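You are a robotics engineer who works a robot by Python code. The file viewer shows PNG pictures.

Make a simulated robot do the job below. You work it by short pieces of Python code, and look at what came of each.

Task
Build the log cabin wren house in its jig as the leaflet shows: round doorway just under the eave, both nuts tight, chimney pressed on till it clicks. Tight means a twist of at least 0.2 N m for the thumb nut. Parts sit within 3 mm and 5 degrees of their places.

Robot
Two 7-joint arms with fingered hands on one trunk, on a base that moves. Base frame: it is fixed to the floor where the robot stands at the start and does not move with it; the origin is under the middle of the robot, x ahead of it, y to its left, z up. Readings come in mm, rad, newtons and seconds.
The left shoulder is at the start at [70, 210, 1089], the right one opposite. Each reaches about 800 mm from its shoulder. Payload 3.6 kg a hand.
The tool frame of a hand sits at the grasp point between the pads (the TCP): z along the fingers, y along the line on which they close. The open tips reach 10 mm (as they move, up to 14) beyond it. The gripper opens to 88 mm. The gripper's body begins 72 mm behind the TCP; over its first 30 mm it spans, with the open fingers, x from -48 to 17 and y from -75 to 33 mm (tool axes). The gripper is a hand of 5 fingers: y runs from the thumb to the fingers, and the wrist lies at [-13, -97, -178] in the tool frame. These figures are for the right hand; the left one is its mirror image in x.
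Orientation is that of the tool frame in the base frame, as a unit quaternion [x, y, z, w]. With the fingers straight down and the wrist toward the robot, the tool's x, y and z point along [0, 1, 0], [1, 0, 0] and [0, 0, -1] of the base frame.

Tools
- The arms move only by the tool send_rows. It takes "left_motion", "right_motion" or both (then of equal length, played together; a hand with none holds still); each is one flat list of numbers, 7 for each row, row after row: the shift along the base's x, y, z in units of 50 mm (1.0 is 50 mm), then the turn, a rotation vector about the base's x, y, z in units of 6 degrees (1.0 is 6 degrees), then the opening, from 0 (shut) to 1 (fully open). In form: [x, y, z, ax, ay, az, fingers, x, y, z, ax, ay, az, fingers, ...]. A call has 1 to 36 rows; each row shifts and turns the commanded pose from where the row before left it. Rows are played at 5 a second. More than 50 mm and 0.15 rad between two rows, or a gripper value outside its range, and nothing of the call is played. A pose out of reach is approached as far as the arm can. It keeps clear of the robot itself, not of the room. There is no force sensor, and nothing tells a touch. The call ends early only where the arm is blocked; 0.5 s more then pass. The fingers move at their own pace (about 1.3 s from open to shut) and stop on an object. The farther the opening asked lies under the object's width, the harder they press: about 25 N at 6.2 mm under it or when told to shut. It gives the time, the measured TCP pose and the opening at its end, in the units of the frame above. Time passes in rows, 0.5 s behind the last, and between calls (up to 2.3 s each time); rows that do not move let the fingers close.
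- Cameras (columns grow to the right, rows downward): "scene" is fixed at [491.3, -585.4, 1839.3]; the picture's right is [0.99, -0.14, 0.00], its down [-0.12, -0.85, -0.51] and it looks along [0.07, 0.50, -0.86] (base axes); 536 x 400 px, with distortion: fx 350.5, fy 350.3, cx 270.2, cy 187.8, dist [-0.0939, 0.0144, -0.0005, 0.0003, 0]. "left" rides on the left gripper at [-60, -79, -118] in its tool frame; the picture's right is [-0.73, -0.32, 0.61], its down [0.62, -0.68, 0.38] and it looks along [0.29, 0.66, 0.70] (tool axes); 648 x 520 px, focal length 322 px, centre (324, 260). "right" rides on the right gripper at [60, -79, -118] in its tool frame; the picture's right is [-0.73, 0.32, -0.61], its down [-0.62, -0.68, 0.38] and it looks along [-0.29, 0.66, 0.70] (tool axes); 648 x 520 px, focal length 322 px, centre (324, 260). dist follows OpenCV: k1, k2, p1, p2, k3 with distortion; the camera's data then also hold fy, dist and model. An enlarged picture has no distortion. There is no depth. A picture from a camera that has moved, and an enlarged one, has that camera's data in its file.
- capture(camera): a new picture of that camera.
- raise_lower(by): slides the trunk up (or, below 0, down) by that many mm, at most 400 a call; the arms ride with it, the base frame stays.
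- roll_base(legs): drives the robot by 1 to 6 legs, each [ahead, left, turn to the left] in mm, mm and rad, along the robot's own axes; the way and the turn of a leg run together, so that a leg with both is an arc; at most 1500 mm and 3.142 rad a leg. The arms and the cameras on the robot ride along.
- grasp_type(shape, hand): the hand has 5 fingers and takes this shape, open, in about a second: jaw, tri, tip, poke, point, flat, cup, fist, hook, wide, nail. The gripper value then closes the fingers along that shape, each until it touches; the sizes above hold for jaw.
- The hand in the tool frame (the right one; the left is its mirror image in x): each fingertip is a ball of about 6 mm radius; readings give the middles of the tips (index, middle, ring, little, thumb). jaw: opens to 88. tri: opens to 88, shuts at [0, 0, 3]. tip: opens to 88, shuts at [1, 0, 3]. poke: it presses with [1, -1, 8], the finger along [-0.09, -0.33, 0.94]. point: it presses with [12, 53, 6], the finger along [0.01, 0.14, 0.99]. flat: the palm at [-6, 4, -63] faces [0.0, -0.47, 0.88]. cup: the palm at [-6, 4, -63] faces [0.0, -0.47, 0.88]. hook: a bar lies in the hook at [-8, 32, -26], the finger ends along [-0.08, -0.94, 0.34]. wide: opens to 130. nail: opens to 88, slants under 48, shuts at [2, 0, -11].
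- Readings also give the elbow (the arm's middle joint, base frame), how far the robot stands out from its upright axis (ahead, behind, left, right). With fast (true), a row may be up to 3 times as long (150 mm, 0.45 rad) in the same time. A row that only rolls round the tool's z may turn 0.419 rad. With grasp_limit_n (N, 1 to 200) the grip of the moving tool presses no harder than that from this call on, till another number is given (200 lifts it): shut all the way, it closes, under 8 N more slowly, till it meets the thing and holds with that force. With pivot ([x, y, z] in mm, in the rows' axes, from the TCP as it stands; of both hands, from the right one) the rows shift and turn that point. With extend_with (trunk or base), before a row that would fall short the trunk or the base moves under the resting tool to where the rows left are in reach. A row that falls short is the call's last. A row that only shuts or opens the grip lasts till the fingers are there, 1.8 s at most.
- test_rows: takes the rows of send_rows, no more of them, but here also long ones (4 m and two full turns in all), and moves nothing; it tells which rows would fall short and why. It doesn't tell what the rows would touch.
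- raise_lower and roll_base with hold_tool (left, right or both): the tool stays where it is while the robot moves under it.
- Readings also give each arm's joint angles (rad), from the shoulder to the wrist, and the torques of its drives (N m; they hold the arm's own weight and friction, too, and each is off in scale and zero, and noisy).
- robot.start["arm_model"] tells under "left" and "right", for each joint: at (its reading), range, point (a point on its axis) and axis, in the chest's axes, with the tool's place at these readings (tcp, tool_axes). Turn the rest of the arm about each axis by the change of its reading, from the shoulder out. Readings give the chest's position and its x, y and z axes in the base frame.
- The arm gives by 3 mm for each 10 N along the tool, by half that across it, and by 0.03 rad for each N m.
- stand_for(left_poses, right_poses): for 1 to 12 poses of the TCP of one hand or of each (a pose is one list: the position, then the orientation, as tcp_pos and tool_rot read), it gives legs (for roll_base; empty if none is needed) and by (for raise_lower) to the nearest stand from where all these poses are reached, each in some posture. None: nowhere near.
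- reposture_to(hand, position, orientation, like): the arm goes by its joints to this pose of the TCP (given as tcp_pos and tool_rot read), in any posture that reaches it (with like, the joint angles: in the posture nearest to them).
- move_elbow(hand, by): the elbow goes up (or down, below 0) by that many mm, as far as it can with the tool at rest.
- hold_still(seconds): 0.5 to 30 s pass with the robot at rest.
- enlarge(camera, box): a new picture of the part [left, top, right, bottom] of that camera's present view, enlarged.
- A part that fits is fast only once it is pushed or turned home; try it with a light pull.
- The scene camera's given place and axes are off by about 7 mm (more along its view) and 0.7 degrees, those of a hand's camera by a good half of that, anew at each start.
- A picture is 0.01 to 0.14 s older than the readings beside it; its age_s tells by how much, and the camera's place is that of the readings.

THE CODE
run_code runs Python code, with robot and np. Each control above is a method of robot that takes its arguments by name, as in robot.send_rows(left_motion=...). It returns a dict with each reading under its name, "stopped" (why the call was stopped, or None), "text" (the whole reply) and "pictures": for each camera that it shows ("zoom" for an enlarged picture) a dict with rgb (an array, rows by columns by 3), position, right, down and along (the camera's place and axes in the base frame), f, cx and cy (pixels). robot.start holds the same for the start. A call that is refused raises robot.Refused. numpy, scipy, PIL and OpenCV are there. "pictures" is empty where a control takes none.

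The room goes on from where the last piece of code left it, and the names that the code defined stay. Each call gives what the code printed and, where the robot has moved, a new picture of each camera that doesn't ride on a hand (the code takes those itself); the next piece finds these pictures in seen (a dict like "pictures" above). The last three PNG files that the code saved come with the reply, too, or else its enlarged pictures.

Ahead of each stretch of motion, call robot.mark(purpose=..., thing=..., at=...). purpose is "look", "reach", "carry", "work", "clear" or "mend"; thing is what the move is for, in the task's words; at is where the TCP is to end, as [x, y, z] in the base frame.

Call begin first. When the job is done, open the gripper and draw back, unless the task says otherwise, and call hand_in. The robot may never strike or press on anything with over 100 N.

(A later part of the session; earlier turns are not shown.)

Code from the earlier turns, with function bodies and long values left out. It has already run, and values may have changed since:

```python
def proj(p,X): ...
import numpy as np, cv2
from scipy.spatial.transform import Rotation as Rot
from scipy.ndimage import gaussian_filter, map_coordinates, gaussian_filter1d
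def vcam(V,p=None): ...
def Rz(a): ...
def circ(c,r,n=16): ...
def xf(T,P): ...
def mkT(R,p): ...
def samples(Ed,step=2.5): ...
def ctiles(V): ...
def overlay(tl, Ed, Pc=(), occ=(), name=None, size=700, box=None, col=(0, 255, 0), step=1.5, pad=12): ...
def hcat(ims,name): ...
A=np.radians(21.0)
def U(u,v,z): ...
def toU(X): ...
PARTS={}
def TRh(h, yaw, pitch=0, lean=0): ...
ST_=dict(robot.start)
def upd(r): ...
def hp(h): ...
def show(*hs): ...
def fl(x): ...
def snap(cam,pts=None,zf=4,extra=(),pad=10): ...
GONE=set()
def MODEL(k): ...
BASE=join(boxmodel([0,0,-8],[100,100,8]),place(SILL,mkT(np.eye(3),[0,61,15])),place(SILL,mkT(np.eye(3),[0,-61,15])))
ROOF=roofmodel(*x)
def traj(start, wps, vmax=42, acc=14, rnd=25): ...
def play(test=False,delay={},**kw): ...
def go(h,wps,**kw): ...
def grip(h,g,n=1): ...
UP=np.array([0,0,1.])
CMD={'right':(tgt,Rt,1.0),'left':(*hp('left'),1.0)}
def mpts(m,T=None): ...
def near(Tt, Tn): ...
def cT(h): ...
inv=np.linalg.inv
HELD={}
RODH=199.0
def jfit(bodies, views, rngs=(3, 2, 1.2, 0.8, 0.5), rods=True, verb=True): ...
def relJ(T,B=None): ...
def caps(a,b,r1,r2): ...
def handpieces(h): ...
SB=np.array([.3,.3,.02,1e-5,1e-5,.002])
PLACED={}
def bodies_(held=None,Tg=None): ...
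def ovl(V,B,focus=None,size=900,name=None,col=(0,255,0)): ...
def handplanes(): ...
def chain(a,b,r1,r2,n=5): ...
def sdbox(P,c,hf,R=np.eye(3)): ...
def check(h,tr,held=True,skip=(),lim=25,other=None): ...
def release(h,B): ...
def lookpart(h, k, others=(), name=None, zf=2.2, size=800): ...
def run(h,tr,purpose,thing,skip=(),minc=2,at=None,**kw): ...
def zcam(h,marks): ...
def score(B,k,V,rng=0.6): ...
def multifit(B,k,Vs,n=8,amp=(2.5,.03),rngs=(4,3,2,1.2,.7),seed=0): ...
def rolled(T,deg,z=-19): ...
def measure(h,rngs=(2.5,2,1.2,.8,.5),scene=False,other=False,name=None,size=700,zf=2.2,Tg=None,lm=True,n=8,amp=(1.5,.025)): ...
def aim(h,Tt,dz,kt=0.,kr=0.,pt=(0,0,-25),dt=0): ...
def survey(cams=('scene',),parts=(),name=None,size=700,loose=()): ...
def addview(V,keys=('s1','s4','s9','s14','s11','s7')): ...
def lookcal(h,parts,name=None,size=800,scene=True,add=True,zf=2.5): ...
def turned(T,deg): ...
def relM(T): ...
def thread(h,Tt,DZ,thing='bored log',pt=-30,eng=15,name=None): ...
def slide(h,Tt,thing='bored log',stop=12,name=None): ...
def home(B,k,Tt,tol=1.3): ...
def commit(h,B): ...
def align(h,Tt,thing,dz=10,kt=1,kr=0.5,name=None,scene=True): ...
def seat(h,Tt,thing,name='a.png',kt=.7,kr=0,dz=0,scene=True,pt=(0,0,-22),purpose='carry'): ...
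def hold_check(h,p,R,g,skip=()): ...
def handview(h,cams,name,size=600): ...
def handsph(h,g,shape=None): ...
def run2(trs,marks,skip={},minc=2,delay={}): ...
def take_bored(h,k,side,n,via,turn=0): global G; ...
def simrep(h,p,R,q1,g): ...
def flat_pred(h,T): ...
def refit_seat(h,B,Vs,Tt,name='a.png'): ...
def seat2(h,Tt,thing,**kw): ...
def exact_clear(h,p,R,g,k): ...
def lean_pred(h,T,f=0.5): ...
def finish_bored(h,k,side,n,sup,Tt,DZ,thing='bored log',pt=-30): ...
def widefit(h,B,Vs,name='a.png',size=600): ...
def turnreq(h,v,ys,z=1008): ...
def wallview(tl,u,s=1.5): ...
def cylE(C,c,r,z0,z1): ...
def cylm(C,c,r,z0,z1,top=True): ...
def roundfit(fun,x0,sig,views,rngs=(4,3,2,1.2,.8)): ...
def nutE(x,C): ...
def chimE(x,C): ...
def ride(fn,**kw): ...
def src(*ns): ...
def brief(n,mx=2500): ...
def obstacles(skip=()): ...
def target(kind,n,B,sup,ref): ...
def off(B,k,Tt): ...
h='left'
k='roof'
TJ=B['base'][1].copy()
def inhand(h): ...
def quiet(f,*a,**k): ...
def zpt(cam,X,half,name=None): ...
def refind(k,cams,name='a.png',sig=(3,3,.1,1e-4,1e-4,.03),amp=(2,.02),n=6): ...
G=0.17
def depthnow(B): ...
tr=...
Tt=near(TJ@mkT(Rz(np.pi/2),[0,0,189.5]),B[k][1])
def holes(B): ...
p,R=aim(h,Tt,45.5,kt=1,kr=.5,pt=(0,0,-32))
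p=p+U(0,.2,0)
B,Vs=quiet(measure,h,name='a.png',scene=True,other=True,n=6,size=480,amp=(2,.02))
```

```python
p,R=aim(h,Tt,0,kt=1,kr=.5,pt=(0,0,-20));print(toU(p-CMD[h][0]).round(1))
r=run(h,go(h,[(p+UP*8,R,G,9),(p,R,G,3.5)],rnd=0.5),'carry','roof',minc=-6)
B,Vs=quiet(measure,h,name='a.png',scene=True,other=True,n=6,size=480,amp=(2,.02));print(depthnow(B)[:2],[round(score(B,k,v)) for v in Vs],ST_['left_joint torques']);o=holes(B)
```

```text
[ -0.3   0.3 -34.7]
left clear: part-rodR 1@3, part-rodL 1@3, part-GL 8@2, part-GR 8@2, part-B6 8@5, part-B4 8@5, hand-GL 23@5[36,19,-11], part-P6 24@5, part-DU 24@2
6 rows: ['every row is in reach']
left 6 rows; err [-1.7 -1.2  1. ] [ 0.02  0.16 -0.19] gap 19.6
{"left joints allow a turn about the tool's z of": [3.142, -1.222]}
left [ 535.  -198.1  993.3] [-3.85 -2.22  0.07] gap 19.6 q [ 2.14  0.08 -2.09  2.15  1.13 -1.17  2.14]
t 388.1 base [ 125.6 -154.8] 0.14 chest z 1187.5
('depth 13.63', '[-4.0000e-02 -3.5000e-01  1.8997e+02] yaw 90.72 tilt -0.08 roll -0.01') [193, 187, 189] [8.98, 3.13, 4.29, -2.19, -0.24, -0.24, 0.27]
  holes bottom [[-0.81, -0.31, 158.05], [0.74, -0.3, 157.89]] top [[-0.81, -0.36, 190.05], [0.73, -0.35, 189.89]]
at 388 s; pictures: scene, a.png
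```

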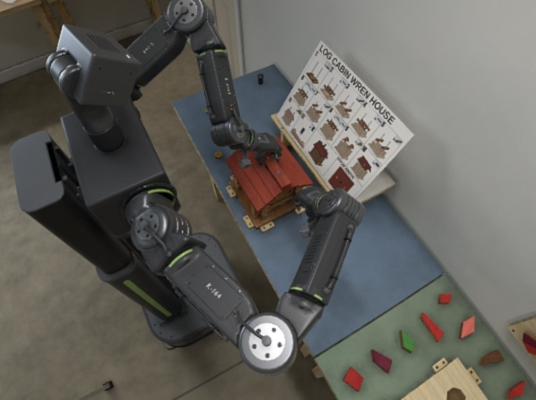

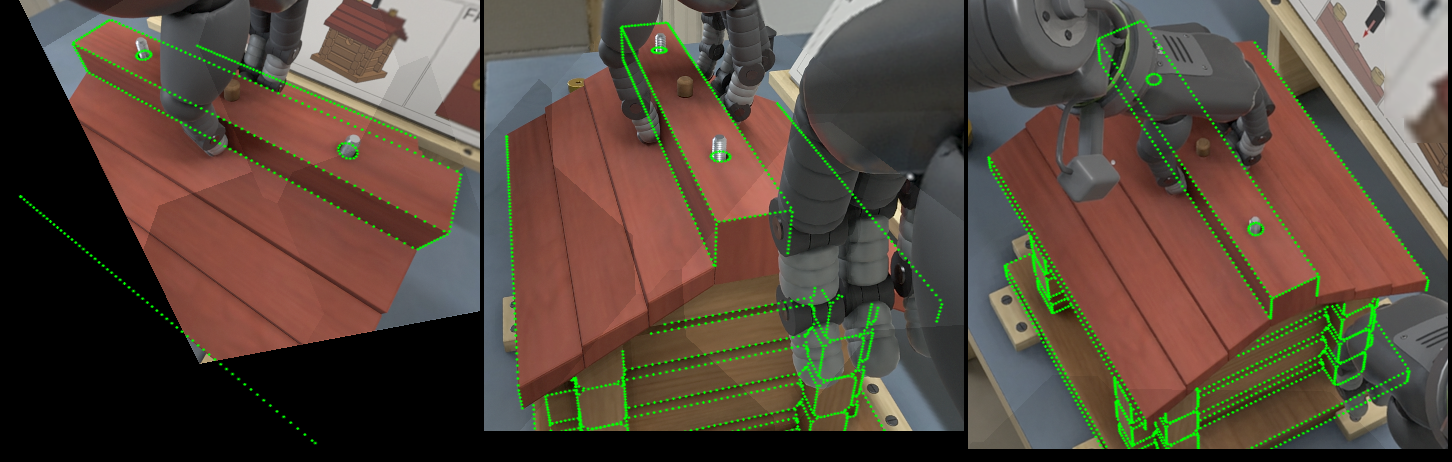

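```python
p0,R0_l,_=CMD[h]
r=run(h,go(h,[(p0-UP*2.5,R0_l,G,2.5)],rnd=0),'carry','roof',minc=-6)
B,Vs=quiet(measure,h,name='a.png',scene=True,other=True,n=4,size=480);print(depthnow(B)[:2],[round(score(B,k,v)) for v in Vs],ST_['left_joint torques']);o=holes(B)
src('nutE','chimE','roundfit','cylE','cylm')
```

```text
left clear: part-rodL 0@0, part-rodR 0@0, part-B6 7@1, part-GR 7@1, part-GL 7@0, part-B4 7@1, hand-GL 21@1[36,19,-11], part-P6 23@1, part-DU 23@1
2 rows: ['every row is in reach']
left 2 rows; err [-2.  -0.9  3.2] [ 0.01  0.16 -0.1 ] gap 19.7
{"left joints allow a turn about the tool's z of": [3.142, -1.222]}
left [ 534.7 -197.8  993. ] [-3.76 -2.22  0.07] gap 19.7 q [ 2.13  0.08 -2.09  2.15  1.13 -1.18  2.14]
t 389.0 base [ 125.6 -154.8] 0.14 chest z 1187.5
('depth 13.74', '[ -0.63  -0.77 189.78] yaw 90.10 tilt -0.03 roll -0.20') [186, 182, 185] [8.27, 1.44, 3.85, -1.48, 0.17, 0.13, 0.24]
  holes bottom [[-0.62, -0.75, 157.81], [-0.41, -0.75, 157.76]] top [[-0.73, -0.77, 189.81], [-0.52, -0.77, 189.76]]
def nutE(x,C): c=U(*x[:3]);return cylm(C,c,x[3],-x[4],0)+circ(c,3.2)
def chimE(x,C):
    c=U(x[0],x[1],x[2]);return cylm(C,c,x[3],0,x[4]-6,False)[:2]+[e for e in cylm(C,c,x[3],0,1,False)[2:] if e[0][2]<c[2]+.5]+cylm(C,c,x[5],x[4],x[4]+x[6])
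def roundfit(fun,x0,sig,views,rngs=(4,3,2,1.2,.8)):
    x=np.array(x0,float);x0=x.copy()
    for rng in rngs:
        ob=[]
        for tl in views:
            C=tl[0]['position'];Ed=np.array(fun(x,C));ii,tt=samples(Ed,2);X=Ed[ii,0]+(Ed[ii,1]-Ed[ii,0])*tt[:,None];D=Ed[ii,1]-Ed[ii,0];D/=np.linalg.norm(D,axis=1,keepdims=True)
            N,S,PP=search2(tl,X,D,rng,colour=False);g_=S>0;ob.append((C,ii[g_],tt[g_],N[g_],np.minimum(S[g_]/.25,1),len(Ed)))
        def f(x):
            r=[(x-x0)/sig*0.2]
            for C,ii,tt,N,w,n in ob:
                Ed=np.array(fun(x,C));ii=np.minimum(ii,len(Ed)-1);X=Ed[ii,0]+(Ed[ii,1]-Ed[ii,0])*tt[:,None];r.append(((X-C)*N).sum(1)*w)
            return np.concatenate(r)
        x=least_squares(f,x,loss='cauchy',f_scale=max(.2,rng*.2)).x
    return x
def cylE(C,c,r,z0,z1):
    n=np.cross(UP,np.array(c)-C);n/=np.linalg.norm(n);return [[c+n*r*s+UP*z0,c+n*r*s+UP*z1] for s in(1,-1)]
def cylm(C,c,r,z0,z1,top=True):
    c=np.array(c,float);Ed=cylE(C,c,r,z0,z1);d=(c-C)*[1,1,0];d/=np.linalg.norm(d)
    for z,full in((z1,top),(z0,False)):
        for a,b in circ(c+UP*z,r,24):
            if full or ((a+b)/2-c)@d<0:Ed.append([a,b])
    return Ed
at 389 s; pictures: scene, a.png
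```

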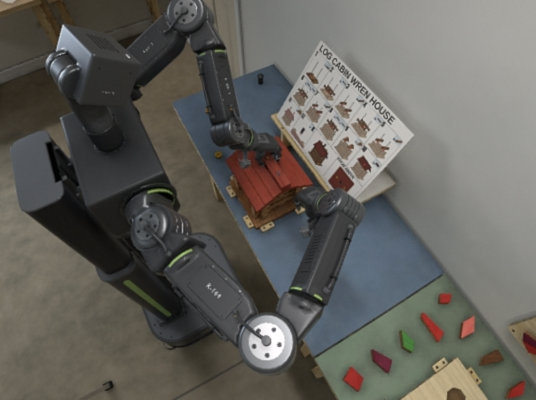

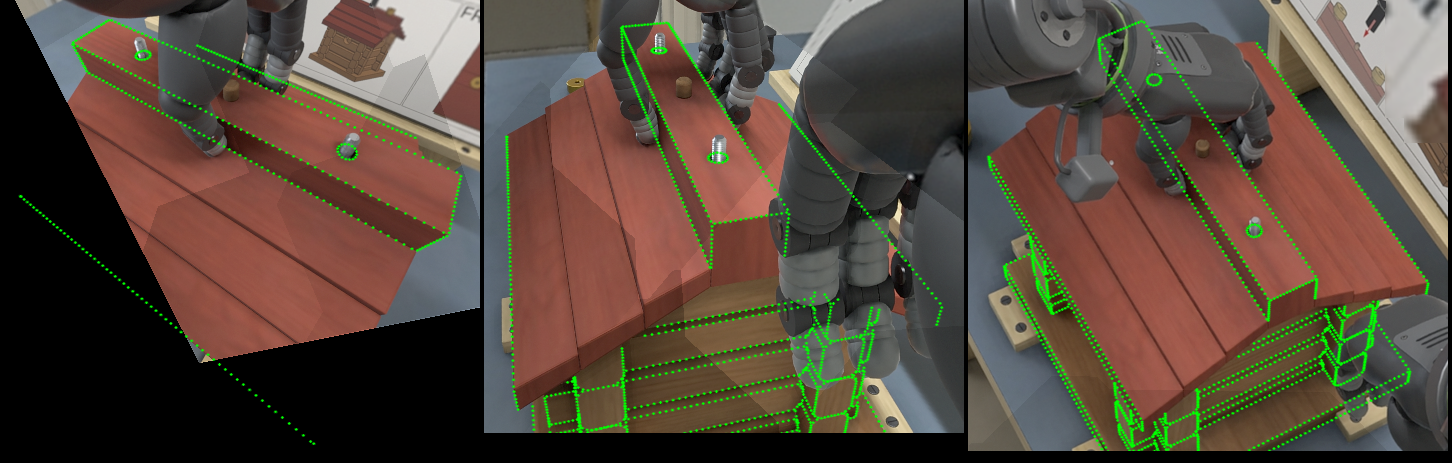

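```python
for j in PLACED:PLACED[j]=B[j][1]
release(h,B)
p0,R0_l,_=CMD[h];Rn=TRh(h,-15);pn=PARTS['n2'][:3,3].copy();print(toU(pn))
tr=grip(h,0.45)+traj((p0,R0_l,.45),[(p0+UP*48,R0_l,.45,20),(U(520,-40,1030),Rn,.5,42),(U(508,170,935),Rn,.5,42),(pn+UP*50,Rn,.5,25)],rnd=20)
r=run(h,tr,'clear','roof',skip=['roof'],minc=1)
if r:
    check(h,tr[6:])
    robot.mark(purpose='reach',thing='thumb nut',at=fl(pn-UP*2))
    r=upd(robot.grasp_type(shape='tri',hand='left'));CMD[h]=(CMD[h][0],CMD[h][1],1.0);print(ST_['left_fingertips'],ST_['left_finger_gap']);show(h)
    B,Vs=survey(('scene','right'),name='b.png',size=550);TJ=B['base'][1].copy()
    a=zpt('left',pn,70,'a.png')
```

```text
[505.31870735 247.72207065 815.13581631]
left clear: hand-rodL 18@5[-5,19,3], hand-GL 21@0[36,19,-11]
19 rows: ['left hand would fall short: row 9, 10, 11 (row 9: joint 4 at its end (1 is at the shoulder); short by 21.0 mm and 0.0 rad; another posture of the arm reaches the last pose; with extend_with the robot looks for a place from which the rows are in reach)']
NOT RUN: reach
at 389 s; pictures: scene
```

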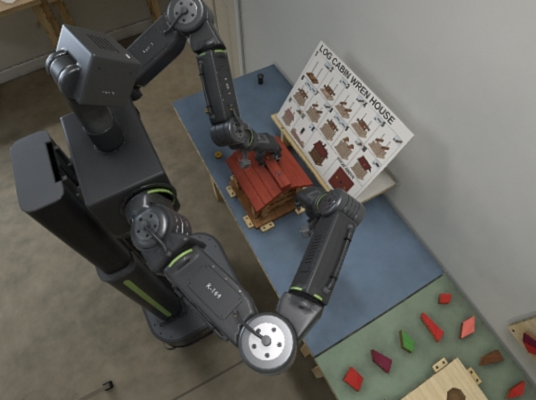

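```python
tr=grip(h,0.45)+traj((p0,R0_l,.45),[(p0+UP*48,R0_l,.45,20),(U(575,-40,1030),Rn,.5,42),(U(555,150,940),Rn,.5,42),(pn+UP*50,Rn,.5,25)],rnd=20)
r=run(h,tr,'clear','roof',skip=['roof'],minc=1)
if r:
    robot.mark(purpose='reach',thing='thumb nut',at=fl(pn-UP*2))
    r=upd(robot.grasp_type(shape='tri',hand='left'));CMD[h]=(CMD[h][0],CMD[h][1],1.0);print(ST_['left_fingertips'],ST_['left_finger_gap']);show(h)
    B,Vs=survey(('scene','right'),name='b.png',size=550);TJ=B['base'][1].copy()
    a=zpt('left',pn,70,'a.png')
```

```text
left clear: hand-rodL 8@5[0,-19,3], hand-GL 21@0[36,19,-11]
20 rows: ['every row is in reach']
left 20 rows; err [-1.9 -0.3  1.1] [-0.05  0.36 -0.32] gap 42.9
{"left joints allow a turn about the tool's z of": [0.0, -1.222]}
left [503.4 247.4 866.2] [-15.32   0.33  -0.15] gap 42.9 q [ 1.72  1.76 -2.21  2.1   1.12 -0.54  0.26]
t 395.0 base [ 125.6 -154.8] 0.14 chest z 1188.3
[[-9.1, 49.7, 1.7], [7.0, 49.2, 2.1], [21.1, -6.6, -45.1], [31.3, -7.9, -47.3], [0.4, -50.2, 1.3]] 85.9
left [503.4 247.2 866.3] [-15.32   0.32   0.02] gap 85.9 q [ 1.72  1.76 -2.21  2.1   1.11 -0.54  0.26]
t 395.9 base [ 125.6 -154.8] 0.14 chest z 1188.3
  GR [ -0.44 -61.29 157.66] yaw -179.86 tilt -0.10 roll 0.33 n [(17, 0.0)] sd [0.87 0.64 0.59]
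  roof [ -0.4   -0.6  189.36] yaw 90.03 tilt 0.02 roll -0.03 n [(391, 0.12), (273, 0.04)] sd [0.07 0.15 0.15]
at 396 s; pictures: scene, b.png, a.png
```

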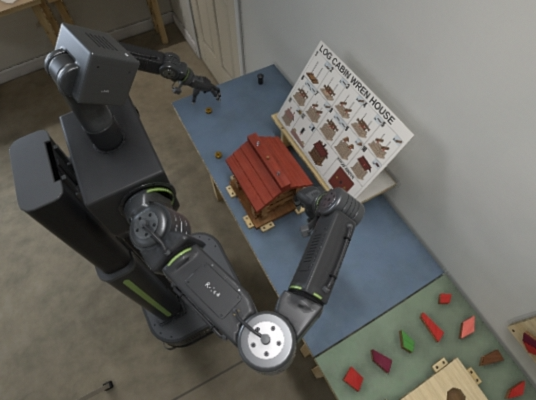

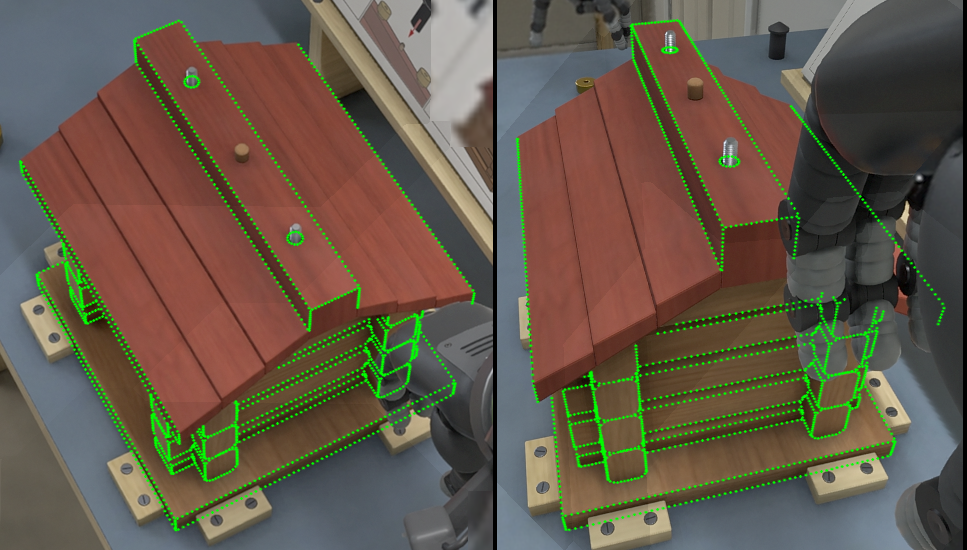

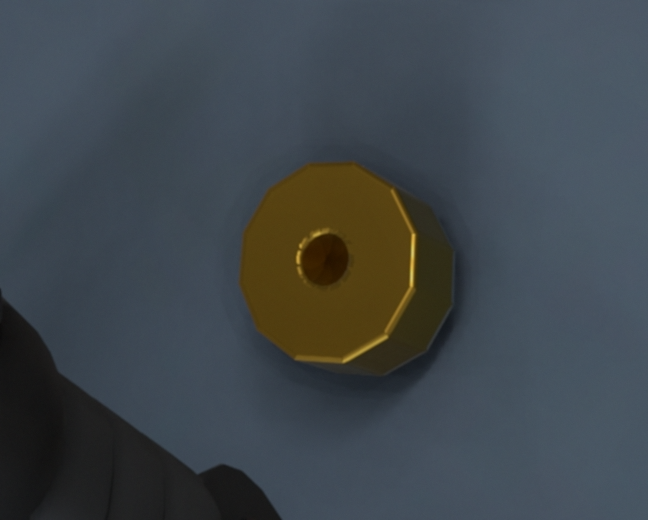

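```python
def polyE(T,C,R=12.7,H=10,hole=3.2,collar=None):
    a=np.arange(13)*np.pi/6;P=np.c_[R*np.cos(a),R*np.sin(a),0*a];Cl=xf(inv(T),C);Ed=[]
    vis=[(Cl-(P[i]+P[i+1])/2)@((P[i]+P[i+1])/2)>0 for i in range(12)]
    for i in range(12):Ed.append([P[i],P[i+1]])
    i0=int(np.round(np.arctan2(Cl[1],Cl[0])/(np.pi/6)-.5))%12
    for j in range(-2,3):i=(i0+j)%12;Ed.append([P[i]-[0,0,H],P[i+1]-[0,0,H]])
    sil=[i for i in range(12) if vis[i]!=vis[i-1]][:2]
    for i in sil:Ed.append([P[i],P[i]-[0,0,H]])
    Ed+=circ(np.zeros(3),hole)
    Ed=np.array(Ed,float);return xf(T,Ed.reshape(-1,3)).reshape(-1,2,3)
def nutT(x):return mkT(Rot.from_rotvec(U(x[4],x[5],0)).as_matrix()@Rz(A+x[3]),U(*x[:3]))
def rsnap(cam,X,half=24,zf=6,loc=True):
    pts=np.array([X+U(a,b,c) for a in(-half,half) for b in(-half,half) for c in(-half*.7,half*.5)])
    V=snap(cam,pts,zf);V['n']=np.zeros(6);return V
def sheetE(Vs,fun,x,name='a.png',size=450,pad=25):
    ims=[]
    for V in Vs:
        tl=ctiles(V);ims.append(overlay(tl,np.array(fun(x,tl[0]['position'])),size=size,pad=pad,step=1.2))
    hcat(ims,name)
brief('overlay',1500);brief('ctiles');brief('vcam');brief('search2',1800)
Vs=[rsnap('left',pn,zf=5),rsnap('scene',pn),rsnap('right',pn)]
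fun=lambda x,C:polyE(nutT(np.r_[x[:4],0,0]),C,x[4],x[5],x[6])
x=roundfit(lambda x,C:nutE(x,C),np.r_[toU(pn),12.5,10],np.array([2,2,.3,.3,1]),[ctiles(V) for V in Vs[:2]]);print(x)
best=None
for ph in(0,10,20):
    y=roundfit(fun,np.r_[x[:3],np.radians(ph),12.7,10,3.2],np.array([2,2,.3,1,.5,1,.3]),[ctiles(V) for V in Vs[:2]],rngs=(1.5,1,.8,.5));print(y.round(2),np.degrees(y[3]))
sheetE(Vs,fun,y)
```

```text
overlay (tl, Ed, Pc=(), occ=(), name=None, size=700, box=None, col=(0, 255, 0), step=1.5, pad=12) : tl 0 'position' =C, box Ed reshape + NULL|self -1 3 () np array + NULL|self box float () =P, P max + NULL|self 0 () P min + NULL|self 0 () + 2 / =c, c C - =al np linalg norm + NULL|self al () =D, al D /= =al abs + NULL al 2 () 0.97 bool(<) np array + NULL|self (0, 0, 1.0) () tl 0 'down' =up np cross + NULL|self al, up () =rt rt np linalg norm + NULL|self rt () /= =rt np cross + NULL|self al rt () =dn P, C - =d d rt @ d al @ / D * =x d dn @ d al @ / D * =y x min + NULL|self () pad - x max + NULL|self () pad + y min + NULL|self () pad - y max + NULL|self () pad + =x0 =x1 =y0 =y1 max + NULL x1 x0 - y1 y0 - () size / =s mosaic + NULL tl, c rt x0 * + dn y0 * + rt s * dn s * int + NULL x1 x0 - s / () int + NULL y1 y0 - s / () () =im 255 im 255.0 / 0.75 ** * astype + NULL|self np uint8 () =im col samples + NULL Ed, step () =ii =tt Ed ii 0 Ed ii 1 Ed ii 0 - tt None None None * + =X X occluded + NULL C X Pc P =P hullplanes + NULL P () =P list + NULL occ () + () =X X C - =d zip + NULL d rt @ d al @ / D * x0 - s / d dn @ d al @ / D * y0 - s / () =a =b cv2 circle + NULL|self im int + NULL a 8 * () int + NULL b 8 * () 6 col -1 cv2 LINE_AA 3 () name Image fromarray + NULL|self im () save + NULL|self name () im RET; =P 

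ctiles (V) : =out V 't' =p prep + NULL p () out append + NULL|self vcam + NULL V, p () () out RET; 

vcam (V, p=None) : corr + NULL corr + NULL p V 'p' p V get + NULL|self 'n' np zeros + NULL|self 6 () () () E V 'cam' () RET; 

search2 (tl, X, Dv, rng, thr=0.05, colour=True) : np zeros + NULL|self len + NULL X () 3 () =N np zeros + NULL|self len + NULL X () () =Sg np zeros + NULL|self len + NULL X () () =bw np full + NULL|self len + NULL X () -1 () =bi enumerate + NULL tl () =i, p proj + NULL p, X () =uv, p 'rgb' shape None 2 =H, W np minimum + NULL|self np minimum + NULL|self uv None None 0 W, uv None None 0 - () np minimum + NULL|self uv None None 1 H, uv None None 1 - () () 6 - =w -1 w, X p 'position' - p 'along' @ 20 <= =None np where + NULL|self w 0 > np minimum + NULL|self w 25 () p 'f' * w + -1 () =w w, bw > =m w m bw m =None i, bi m =None np ones + NULL|self len + NULL X () () =PP enumerate + NULL tl () =i, p np where + NULL|self bi, i == () 0 =m len + NULL m () prep + NULL p () =g proj + NULL p, X m () =uv proj + NULL p, X m Dv m 0.5 * + () uv - =t np linalg norm + NULL|self t 1 True ('axis', 'keepdims') () =tl_ t tl_ 1e-09 + /= =t np stack + NULL|self t None None 1 t None None 0 1 () =n p 'f' X m p 'position' - p 'along' @ / =pp pp PP m =None np median + NULL|self pp () =ppm np maximum + NULL|self rng pp * 1.8 () None None None =rp min + NULL np ceil + NULL|self rp max + NULL|self () () 70 () =R_ np arange + NULL|self R_ 5 - R_ 5.1 + 0.5 () =o np linspace + NULL|self -1 1 5 () np clip + NULL|self 0.7 ppm * 1.5 5 () * =al uv None None None None None None o None None None None None n None None None None None None * + al None None None None None t None None None None None None * + 0.5 - =q cv2 remap + NULL|self g q (Ellipsis, 0) reshape + NULL|self len + NULL m ()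 -1 () astype + NULL|self np float32 () q (Ellipsis, 1) reshape + NULL|self len + NULL m () -1 () astype + NULL|self np float32 () cv2 INTER_LINEAR cv2 BORDER_REPLICATE ('borderMode',) () reshape + NULL|self len + NULL m () len + NULL o () 5 3 () mean + NULL|self 2 () =pr gaus 

[505.8524116  247.54683868 815.08392243  12.6193833    9.61206003]
[ 5.0585e+02  2.4755e+02  8.1508e+02 -1.0000e-02  1.2700e+01  1.0000e+01
  3.2000e+00] -0.37982256030857797
[5.0579e+02 2.4753e+02 8.1514e+02 6.0000e-02 1.2860e+01 9.6600e+00
 3.0900e+00] 3.6660205093666094
[5.0586e+02 2.4756e+02 8.1509e+02 3.8000e-01 1.2720e+01 1.0000e+01
 3.1900e+00] 22.057799137890704
at 396 s; pictures: a.png
```

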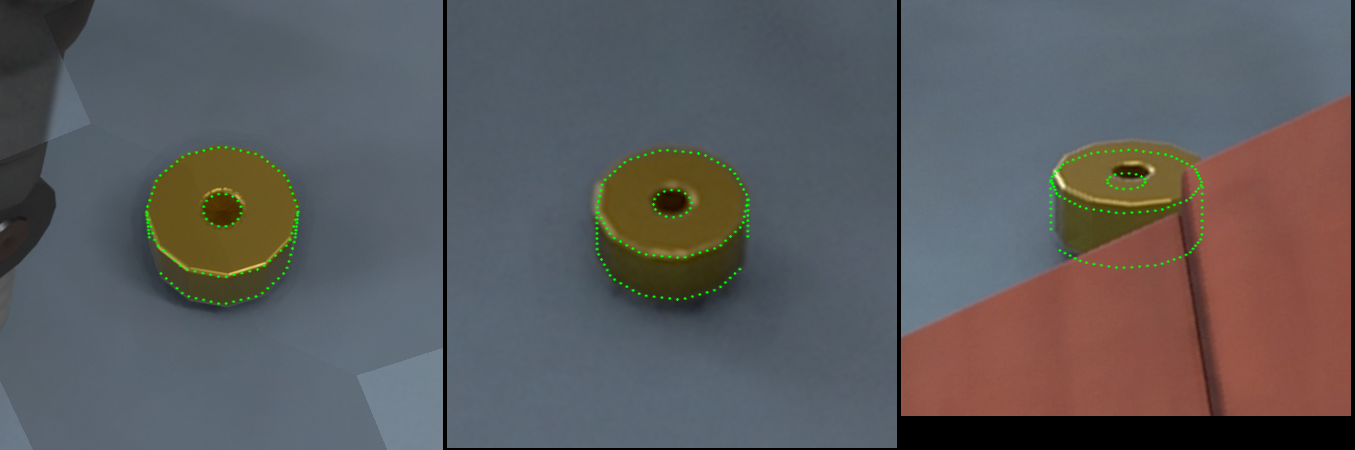

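```python
from scipy.optimize import minimize
import cv2
def one(V,X,half):
    cam=V['cam'];q=vcam(V);W,H=(536,400) if cam=='scene' else (648,520)
    c=np.array(proj(q,np.array([X]))).ravel()[:2];hp_=max(q['f']*half/np.linalg.norm(X-q['position'])*1.25,22 if cam=='scene' else 30);hp_=min(hp_,200)
    hw=hp_*W/H;x=np.clip(c[0],hw,W-hw);y=np.clip(c[1],hp_,H-hp_)
    z=robot.enlarge(camera=cam,box=[int(x-hw),int(y-hp_),int(x+hw),int(y+hp_)])['pictures']['zoom']
    return vcam(V,z)
def gimg(p,s):
    key=('g',round(s,2))
    if key not in p:
        I=np.sqrt(p['rgb'].astype(np.float32)/255+.01);I=cv2.GaussianBlur(I,(0,0),s)
        p[key]=np.concatenate([cv2.Sobel(I,cv2.CV_32F,1,0),cv2.Sobel(I,cv2.CV_32F,0,1)],2)*(s/8*2.5)
    return p[key]
def pj(p,X):
    d=X-p['position'];z=d@p['along'];return np.c_[p['f']*(d@p['right'])/z+p['cx'],p['f']*(d@p['down'])/z+p['cy']]
def escore(p,Ed,s,step=.6,sat=.12):
    L=np.linalg.norm(Ed[:,1]-Ed[:,0],axis=1);n=np.maximum((L/step+.31).astype(int),1);ii=np.repeat(np.arange(len(Ed)),n);tt=np.concatenate([(np.arange(m)+.5)/m for m in n])
    a=pj(p,Ed[:,0]);b=pj(p,Ed[:,1]);uv=a[ii]+(b-a)[ii]*tt[:,None];t=(b-a)[ii];t/=np.linalg.norm(t,axis=1,keepdims=True)+1e-9
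    g=gimg(p,s);q=[uv[:,1]-.5,uv[:,0]-.5];v=np.stack([map_coordinates(g[...,c],q,order=1) for c in range(6)],1)
    gn=np.linalg.norm(v[:,:3]*t[:,1:]-v[:,3:]*t[:,:1],axis=1);gt=np.linalg.norm(v[:,:3]*t[:,:1]+v[:,3:]*t[:,1:],axis=1)
    e=np.maximum(gn-gt,0);return (e/(e+sat)).mean()
def dfit(fun,x0,sig,ps,blur=(1.0,.5,.25),starts=(),ws=None,pw=.004):
    x0=np.array(x0,float);sig=np.array(sig,float);fr=sig>0;ws=ws or [1]*len(ps);res=[]
    def X(y):x=x0.copy();x[fr]+=y*sig[fr];return x
    c=fun(x0,ps[0]['position']);c=np.array(c).reshape(-1,3).mean(0);pp=[p['f']/np.linalg.norm(c-p['position']) for p in ps]
    for st in [np.zeros(len(x0))]+[np.array(s,float) for s in starts]:
        y=st[fr]/sig[fr]
        for b in blur:
            f=lambda y:-sum(w*escore(p,np.array(fun(X(y),p['position'])),max(b*k_,1.2)) for p,k_,w in zip(ps,pp,ws))+pw*y@y
            r=minimize(f,y,method='Nelder-Mead',options=dict(initial_simplex=np.r_[[y],y+np.eye(len(y))*.5*b],xatol=.02,fatol=1e-4,maxfev=350));y=r.x
        res.append((r.fun,X(y)))
    res.sort(key=lambda t:t[0]);return res[0][1],[round(-t[0],3) for t in res]
def dshow(ps,fun,x,name='a.png',size=460,half=None):
    ims=[]
    for p in ps:
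        Ed=np.array(fun(x,p['position']));im=(255*(p['rgb']/255.)**.75).astype(np.uint8);uv=pj(p,Ed.reshape(-1,3));c=(uv.max(0)+uv.min(0))/2;r=(uv.max(0)-uv.min(0)).max()*(half or .95);s=size/2/r
        im=cv2.warpAffine(im,np.array([[s,0,size/2-(c[0]-.5)*s-.5],[0,s,size/2-(c[1]-.5)*s-.5]]),(size,size),flags=cv2.INTER_CUBIC)
        ii,tt=samples(Ed,1.5)
        for a,b in (pj(p,Ed[ii,0]+(Ed[ii,1]-Ed[ii,0])*tt[:,None])-c)*s+size/2-.5:cv2.circle(im,(int(a*8),int(b*8)),6,(0,255,0),-1,cv2.LINE_AA,3)
        ims.append(im)
    hcat(ims,name)
ps=[one(V,pn,26) for V in Vs]
print(np.abs(pj(ps[0],np.array([pn]))-proj(ps[0],np.array([pn]))).max())
y,sc=dfit(fun,np.r_[toU(pn),0,12.7,10,3.2],[2,2,2,.5,.7,1.5,.5],ps[:2],starts=[[0,0,1,.17,0,0,0],[0,0,1,.35,0,0,0]]);print(y.round(2).tolist(),np.degrees(y[3]),sc)
dshow(ps,fun,y)
```

```text
0.0
[505.6, 247.49, 815.66, -0.07, 12.88, 10.07, 3.2] -3.9873178832573264 [np.float64(1.116), np.float64(1.113), np.float64(1.113)]
at 396 s; pictures: a.png
```

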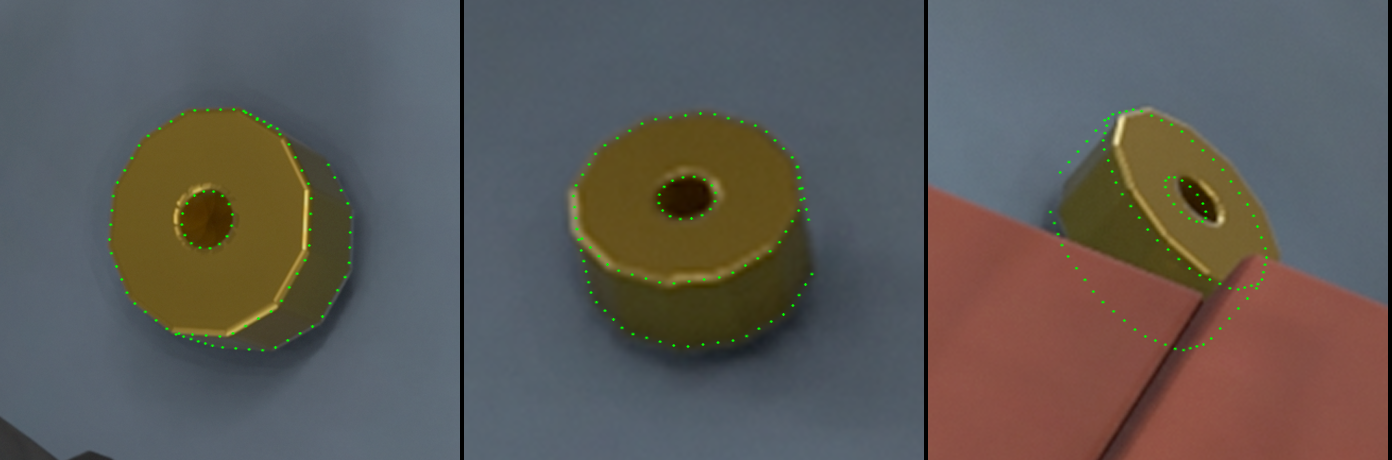

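```python
NR,NH=12.9,10.0
nfun=lambda x,C:polyE(nutT(x),C,NR,NH,3.2)
xn=np.r_[y[:4],0,0];cn=U(*y[:3]);PARTS['n2'][:3,3]=cn
err=hp(h)[0]-CMD[h][0];pc=cn-UP*2.2-err*.8-Rn[:,1]*.5
tr=go(h,[(pc+UP*22,Rn,.5,12),(pc,Rn,.42,9)],rnd=3)
r=run(h,tr,'reach','thumb nut',skip=['n2'],minc=-1);print(ST_['left_fingertips'])
def toolnut(h,T):
    p,R=hp(h);return (R.T@(T[:3,3]-p)).round(2)
Vs=[rsnap('left',cn,zf=1),rsnap('scene',cn)];ps=[one(V,cn,28) for V in Vs]
x2,sc=dfit(nfun,xn,[2,2,2,0,0,0],ps[:1]);print(x2.round(2).tolist(),sc,toolnut(h,nutT(x2)));dshow(ps,nfun,x2,half=1.2)
```

```text
left clear: hand-table 4@5[0,-19,3]
6 rows: ['every row is in reach']
left 6 rows; err [-2. -1.  1.] [ 0.1   0.31 -0.32] gap 35.0
{"left joints allow a turn about the tool's z of": [0.0, 0.0]}
left [504.7 247.1 813.5] [-15.32   0.32   0.02] gap 35.0 q [ 1.66  1.63 -2.35  2.    0.86 -0.34  0.52]
t 397.8 base [ 125.6 -154.8] 0.14 chest z 1188.3
[[-7.0, 22.6, 3.1], [7.1, 22.0, 3.3], [21.7, -5.9, -47.0], [30.2, -6.9, -51.9], [0.7, -21.9, 2.1]]
[505.19, 247.72, 816.02, -0.07, 0.0, 0.0] [np.float64(0.589)] [ 0.78  0.32 -2.52]
at 398 s; pictures: scene, a.png
```

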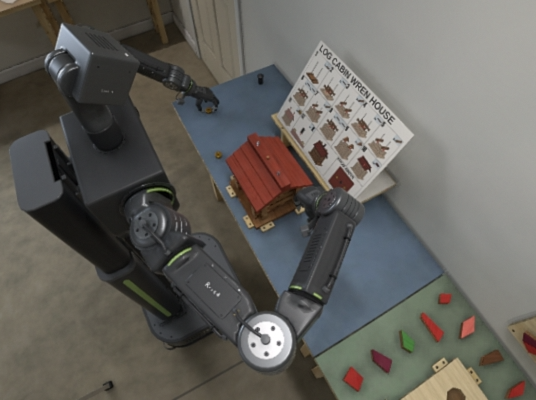

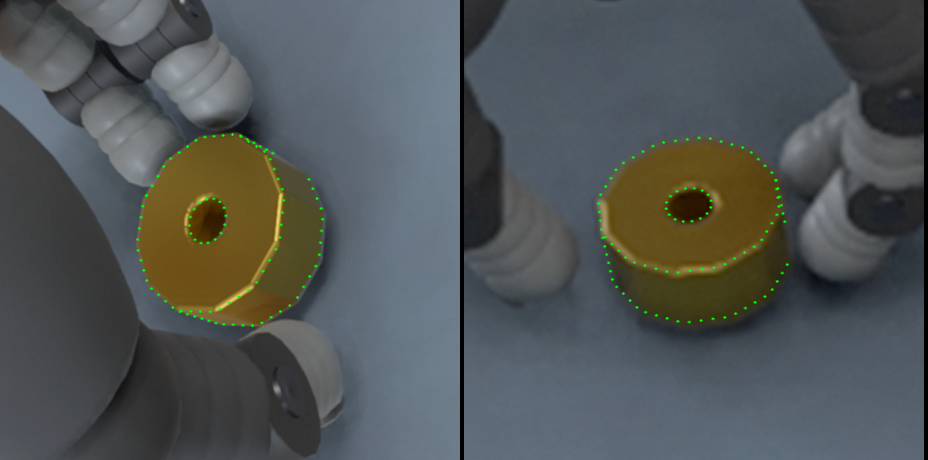

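```python
a_=np.arange(13)*np.pi/6;P_=np.c_[NR*np.cos(a_),NR*np.sin(a_),0*a_]
NUT=(np.array([[P_[i]+[0,0,z],P_[i+1]+[0,0,z]] for i in range(12) for z in(0,-10)]+circ(np.array([0,0,-16.]),7)),[np.r_[P_[:12],P_[:12]-[0,0,10]]])
_MODEL=MODEL
def MODEL(k):return NUT if k in('n1','n2') else _MODEL(k)
k='n2';G=0.17
robot.mark(purpose='reach',thing='thumb nut',at=fl(CMD[h][0]))
r=play(left=grip(h,G),grasp_limit_n=12);print(ST_['left_fingertips'])
Vs=[rsnap('left',cn,zf=1),rsnap('scene',cn)];ps=[one(V,cn,28) for V in Vs]
x2,sc=dfit(nfun,x2,[1.5,1.5,1.5,.2,.05,.05],ps,starts=[[0,0,0,.15,0,0]]);print(x2.round(2).tolist(),sc,toolnut(h,nutT(x2)));dshow(ps,nfun,x2,half=1.2)
HELD[h]=(k,inv(cT(h))@nutT(x2));GONE.add(k)
TIP={'R':xf(TJ,[0,-61,RODH]),'L':xf(TJ,[0,61,RODH])}
Rs=TRh(h,-22);ph=TIP['R']+UP*(16+10)-Rs@HELD[h][1][:3,3];p0,R0_l,_=CMD[h]
tr=go(h,[(p0+UP*40,R0_l,G,20),(U(560,140,950),Rs,G,42),(U(575,-40,1055),Rs,G,42),(ph+U(5,50,16),Rs,G,35),(ph,Rs,G,10)],rnd=20)
r=run(h,tr,'carry','thumb nut',minc=-2,at=ph-UP*12)
```

```text
left 1 rows; err [-1.6 -0.8  0.8] [ 0.1   0.31 -0.32] gap 21.8
{"left joints allow a turn about the tool's z of": [0.0, 0.0]}
[[-7.5, 16.5, 2.6], [6.5, 16.4, 3.2], [21.3, -5.8, -49.5], [30.2, -7.0, -55.7], [0.1, -15.4, 2.9]]
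[506.27, 247.57, 815.34, -0.01, -0.01, 0.01] [np.float64(0.908), np.float64(0.905)] [ 0.66  1.08 -2.04]
left clear: part-table 4@0, hand-table 6@0[0,-19,3], part-rodR 9@22, hand-rodR 16@22[0,-19,3], part-roof 20@22, hand-roof 22@22[0,-19,3]
23 rows: ['every row is in reach']
left 23 rows; err [-1.  -0.3  0.1] [ 0.32  0.14 -0.13] gap 20.8
{"left joints allow a turn about the tool's z of": [2.443, -1.047]}
left [ 532.9 -255.6 1039.3] [-22.13   0.25   0.24] gap 20.8 q [ 1.98  0.13 -1.82  2.01  1.19 -1.2   1.64]
t 405.0 base [ 125.6 -154.8] 0.14 chest z 1188.8
at 405 s; pictures: scene, a.png
```

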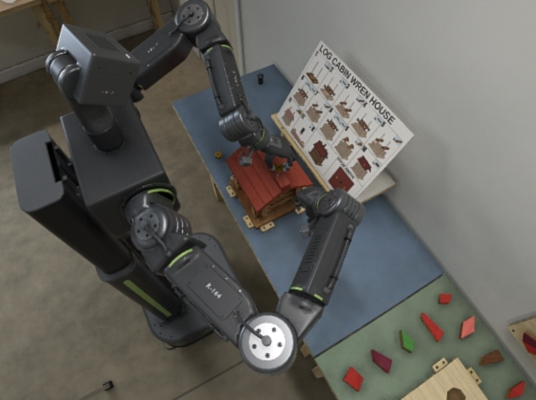

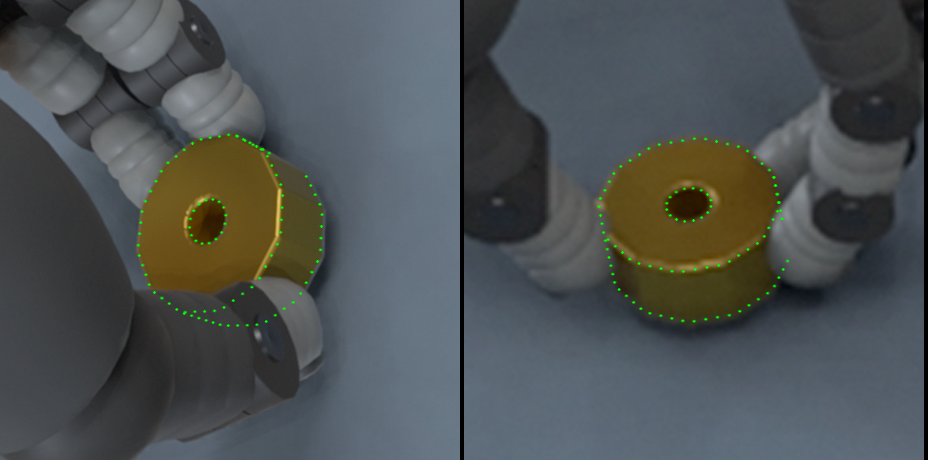

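```python
def cal(cams=('left','right','scene'),free=True):
    T=PLACED['roof'];pts=np.array([xf(T,[x_,y_,z_]) for x_ in(-105,105) for y_,z_ in((-15,0),(15,0),(15,-32),(-15,-32))])
    Vs=[snap(c,mpts(ROOF,T) if c!='left' else pts,5 if c=='scene' else 2) for c in cams]
    Bx={'base':[BASE,TJ.copy(),SB*.3],'roof':[ROOF,T.copy(),np.array([.5,.5,.3,.003,.003,.004])*(1 if free else .01)]}
    for V in Vs:V['n']=np.zeros(6)
    quiet(jfit,Bx,Vs,rngs=(2.5,2,1.2,.8,.5),rods=False,verb=False)
    print('  roof',relJ(Bx['roof'][1]),[round(score(Bx,'roof',V)) for V in Vs],[V['n'][:3].round(1).tolist() for V in Vs if V['cam']!='scene'])
    return Vs,Bx
def xof(T):
    z=T[:3,2]*np.sign(T[2,2]);rv=np.cross(UP,z);Rt_=Rot.from_rotvec(rv).as_matrix();Rr=Rt_.T@T[:3,:3];return np.r_[toU(T[:3,3]),np.arctan2(Rr[1,0],Rr[0,0])-A,toU(rv)[:2]]
def tipE(x,C):c=U(*x[:3]);return np.array(cylE(C,c,3.0,-7,-1.5)+circ(c,2.0))
Vs,Bx=cal()
x0=xof(cT(h)@HELD[h][1]);c0=U(*x0[:3]);ps=[one(V,c0-UP*12,32) for V in Vs]
x3,sc=dfit(nfun,x0,[2,2,2,.3,.06,.06],ps,starts=[[0,0,0,.17,0,0],[0,0,0,-.17,0,0]],blur=(1.3,.6,.3));print(x3.round(2).tolist(),sc,toolnut(h,nutT(x3)))
xt,sc=dfit(tipE,toU(TIP['R']),[1,1,1],ps[1:],blur=(.5,.25));print(xt.round(2),toU(TIP['R']).round(2),sc)
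dshow(ps,lambda x,C:np.r_[nfun(x3,C),tipE(xt,C)],0,half=.8)
```

```text
roof [ -0.55  -0.71 189.33] yaw 90.04 tilt 0.03 roll -0.10 [132, 172, 138] [[0.2, -1.3, 0.2], [-0.5, -1.3, 0.8]]
[534.45, -257.08, 1041.83, -0.13, 0.0, 0.02] [np.float64(1.249), np.float64(1.248), np.float64(1.237)] [-0.73  1.98 -2.54]
[ 532.9  -256.95 1016.55] [ 533.52 -255.78 1015.95] [np.float64(0.779)]
at 405 s; pictures: a.png
```

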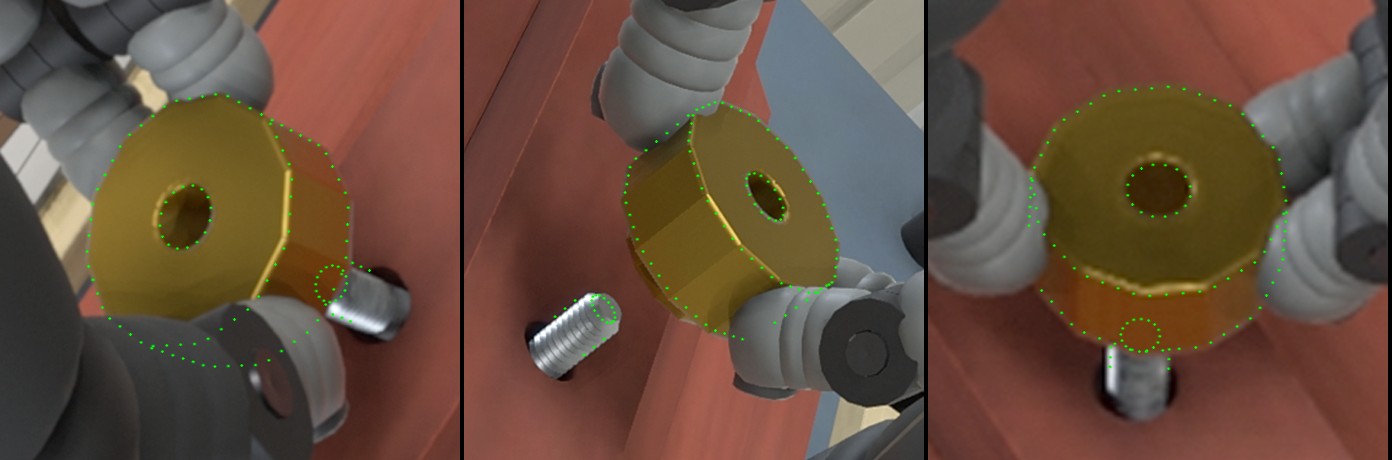

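```python
Cr=ps[1]['position']
def tipE2(x,C):
    c=U(*x[:3])
    if np.linalg.norm(C-Cr)<1:return np.array(cylE(C,c,x[3],-7.5,-1.5)+circ(c,x[4]))
    return np.array(cylE(C,c,x[3],-9,-4.5))
xt2,sc=dfit(tipE2,np.r_[toU(TIP['R']),2.95,2.0],[1,1,1,.15,.2],ps,blur=(.4,.2,.12),starts=[[-.6,-1,.5,0,0],[.3,-.5,0,0,0]]);print(xt2.round(2),sc)
dshow(ps,tipE2,xt2,half=1.6)
```

```text
[ 533.19 -256.45 1017.03    3.05    2.02] [np.float64(2.134), np.float64(2.134), np.float64(1.987)]
at 405 s; pictures: a.png
```

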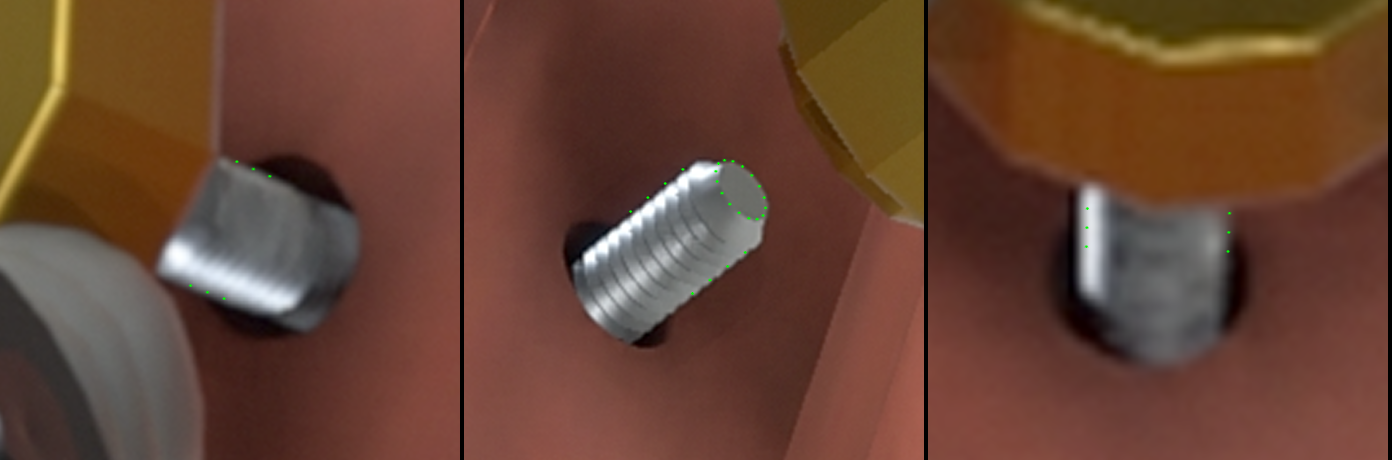

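```python
TIP['R']=U(533.05,-256.55,1016.8)
def mnut(x0,cams=('left','right','scene'),name='a.png',sig=(2,2,2,.3,.06,.06),show_=True,starts=([0,0,0,.17,0,0],[0,0,0,-.17,0,0])):
    Vs,Bx=cal(cams);c0=U(*x0[:3]);ps=[one(V,c0-UP*10,32) for V in Vs]
    x,sc=dfit(nfun,x0,list(sig),ps,starts=starts,blur=(1.3,.6,.3));T=nutT(x)
    s='L' if x[1]>-195 else 'R';b=xf(T,[0,0,-16])
    print('  nut top',x[:3].round(2),'phase %.1f tilt'%np.degrees(x[3]),np.degrees(x[4:]).round(1),'bottom-tip',toU(b-TIP[s]).round(2),'gap to roof %.2f'%(b[2]-Bx['roof'][1][2,3]),'sc',[float(v) for v in sc],'in tool',toolnut(h,T))
    if show_:dshow(ps,nfun,x,name,half=1.15)
    return x,ps
HELD[h]=(k,inv(cT(h))@nutT(x3))
p0,R0_l,_=CMD[h];d=TIP['R']-xf(nutT(x3),[0,0,-16]);print(toU(d))
p1=p0+d*[1,1,0]
r=run(h,go(h,[(p1-UP*5,R0_l,G,5),(p1+UP*(d[2]-2),R0_l,G,2.5)],rnd=.5),'carry','thumb nut',minc=-5)
x4,ps=mnut(xof(cT(h)@HELD[h][1]))
```

```text
[-1.12695405  0.48415899 -9.03548995]
left clear: part-rodR 3@3, part-roof 8@3, hand-rodR 10@3[0,-19,3], hand-roof 11@3[0,-19,3]
4 rows: ['every row is in reach']
left 4 rows; err [-1.2  0.9  0.8] [ 0.32  0.14 -0.13] gap 20.8
{"left joints allow a turn about the tool's z of": [2.443, -1.047]}
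left [ 531.6 -254.  1028.9] [-22.13   0.25   0.24] gap 20.8 q [ 1.96  0.12 -1.83  2.03  1.16 -1.2   1.66]
t 406.3 base [ 125.6 -154.8] 0.14 chest z 1188.8
  roof [ -0.48  -0.74 189.34] yaw 90.01 tilt 0.04 roll -0.03 [157, 141, 139] [[-0.2, -0.4, -0.6], [-0.6, -1.3, 0.6]]
  nut top [ 532.63 -255.49 1030.87] phase -7.6 tilt [-0.2  0.8] bottom-tip [-0.65  1.   -1.93] gap to roof 8.58 sc [1.216, 1.216, 1.216] in tool [-1.01  1.53 -1.98]
at 406 s; pictures: scene, a.png
```

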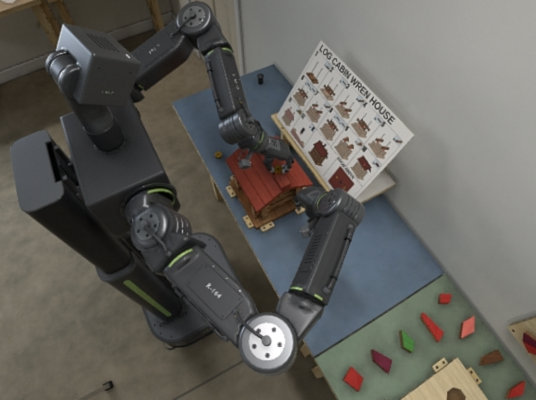

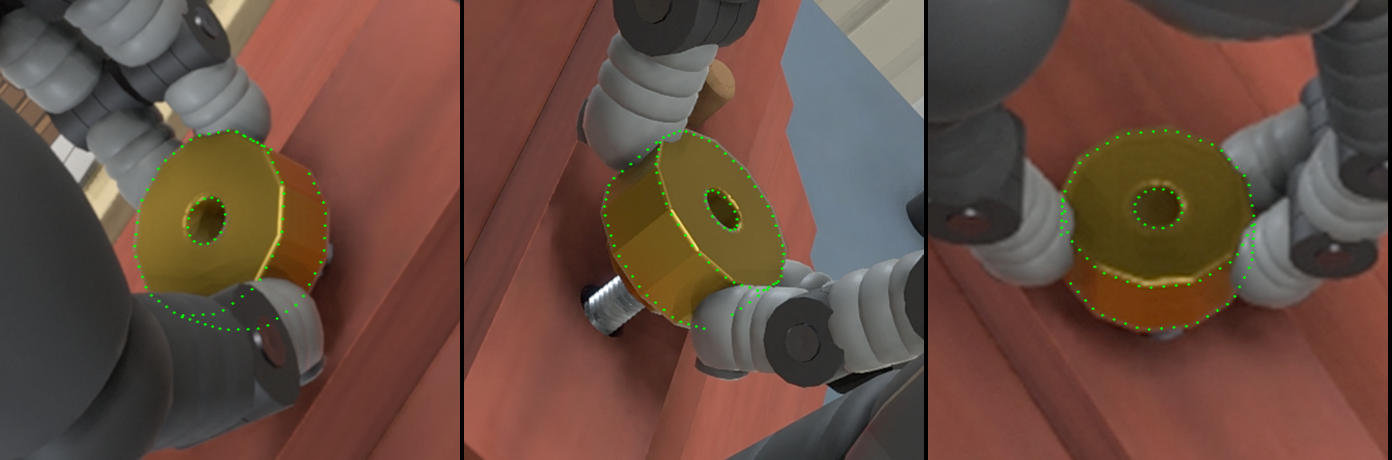

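```python
p0,R0_l,_=CMD[h];p1=p0+U(.5,-.8,-3.5)
r=run(h,go(h,[(p0+U(.5,-.8,-1),R0_l,G,2),(p1,R0_l,G,2.5)],rnd=0),'carry','thumb nut',minc=-5)
x0=x4.copy();x0[2]-=2
x5,ps=mnut(x0);print(ST_['left_joint torques'])
```

```text
left clear: part-rodR 2@1, part-roof 5@2, hand-rodR 8@2[0,-19,3], hand-roof 8@2[0,-19,3]
3 rows: ['every row is in reach']
left 3 rows; err [-1.6  1.1  1. ] [ 0.32  0.14 -0.13] gap 20.8
{"left joints allow a turn about the tool's z of": [2.443, -1.047]}
left [ 531.7 -254.5 1025.6] [-22.13   0.25   0.24] gap 20.8 q [ 1.96  0.12 -1.84  2.02  1.15 -1.2   1.67]
t 407.2 base [ 125.6 -154.8] 0.14 chest z 1188.8
  roof [ -0.47  -0.68 189.27] yaw 90.00 tilt 0.05 roll -0.02 [148, 146, 131] [[-0.3, -1.2, -0.5], [-0.7, -1.3, 0.6]]
  nut top [ 532.92 -256.37 1027.32] phase -7.9 tilt [-0.1  0.5] bottom-tip [-0.27  0.17 -5.47] gap to roof 5.10 sc [1.196, 1.196, 1.194] in tool [-1.21  1.81 -1.74]
[9.79, 1.81, 5.6, -2.16, -0.37, -0.02, 0.27]
at 407 s; pictures: scene, a.png
```

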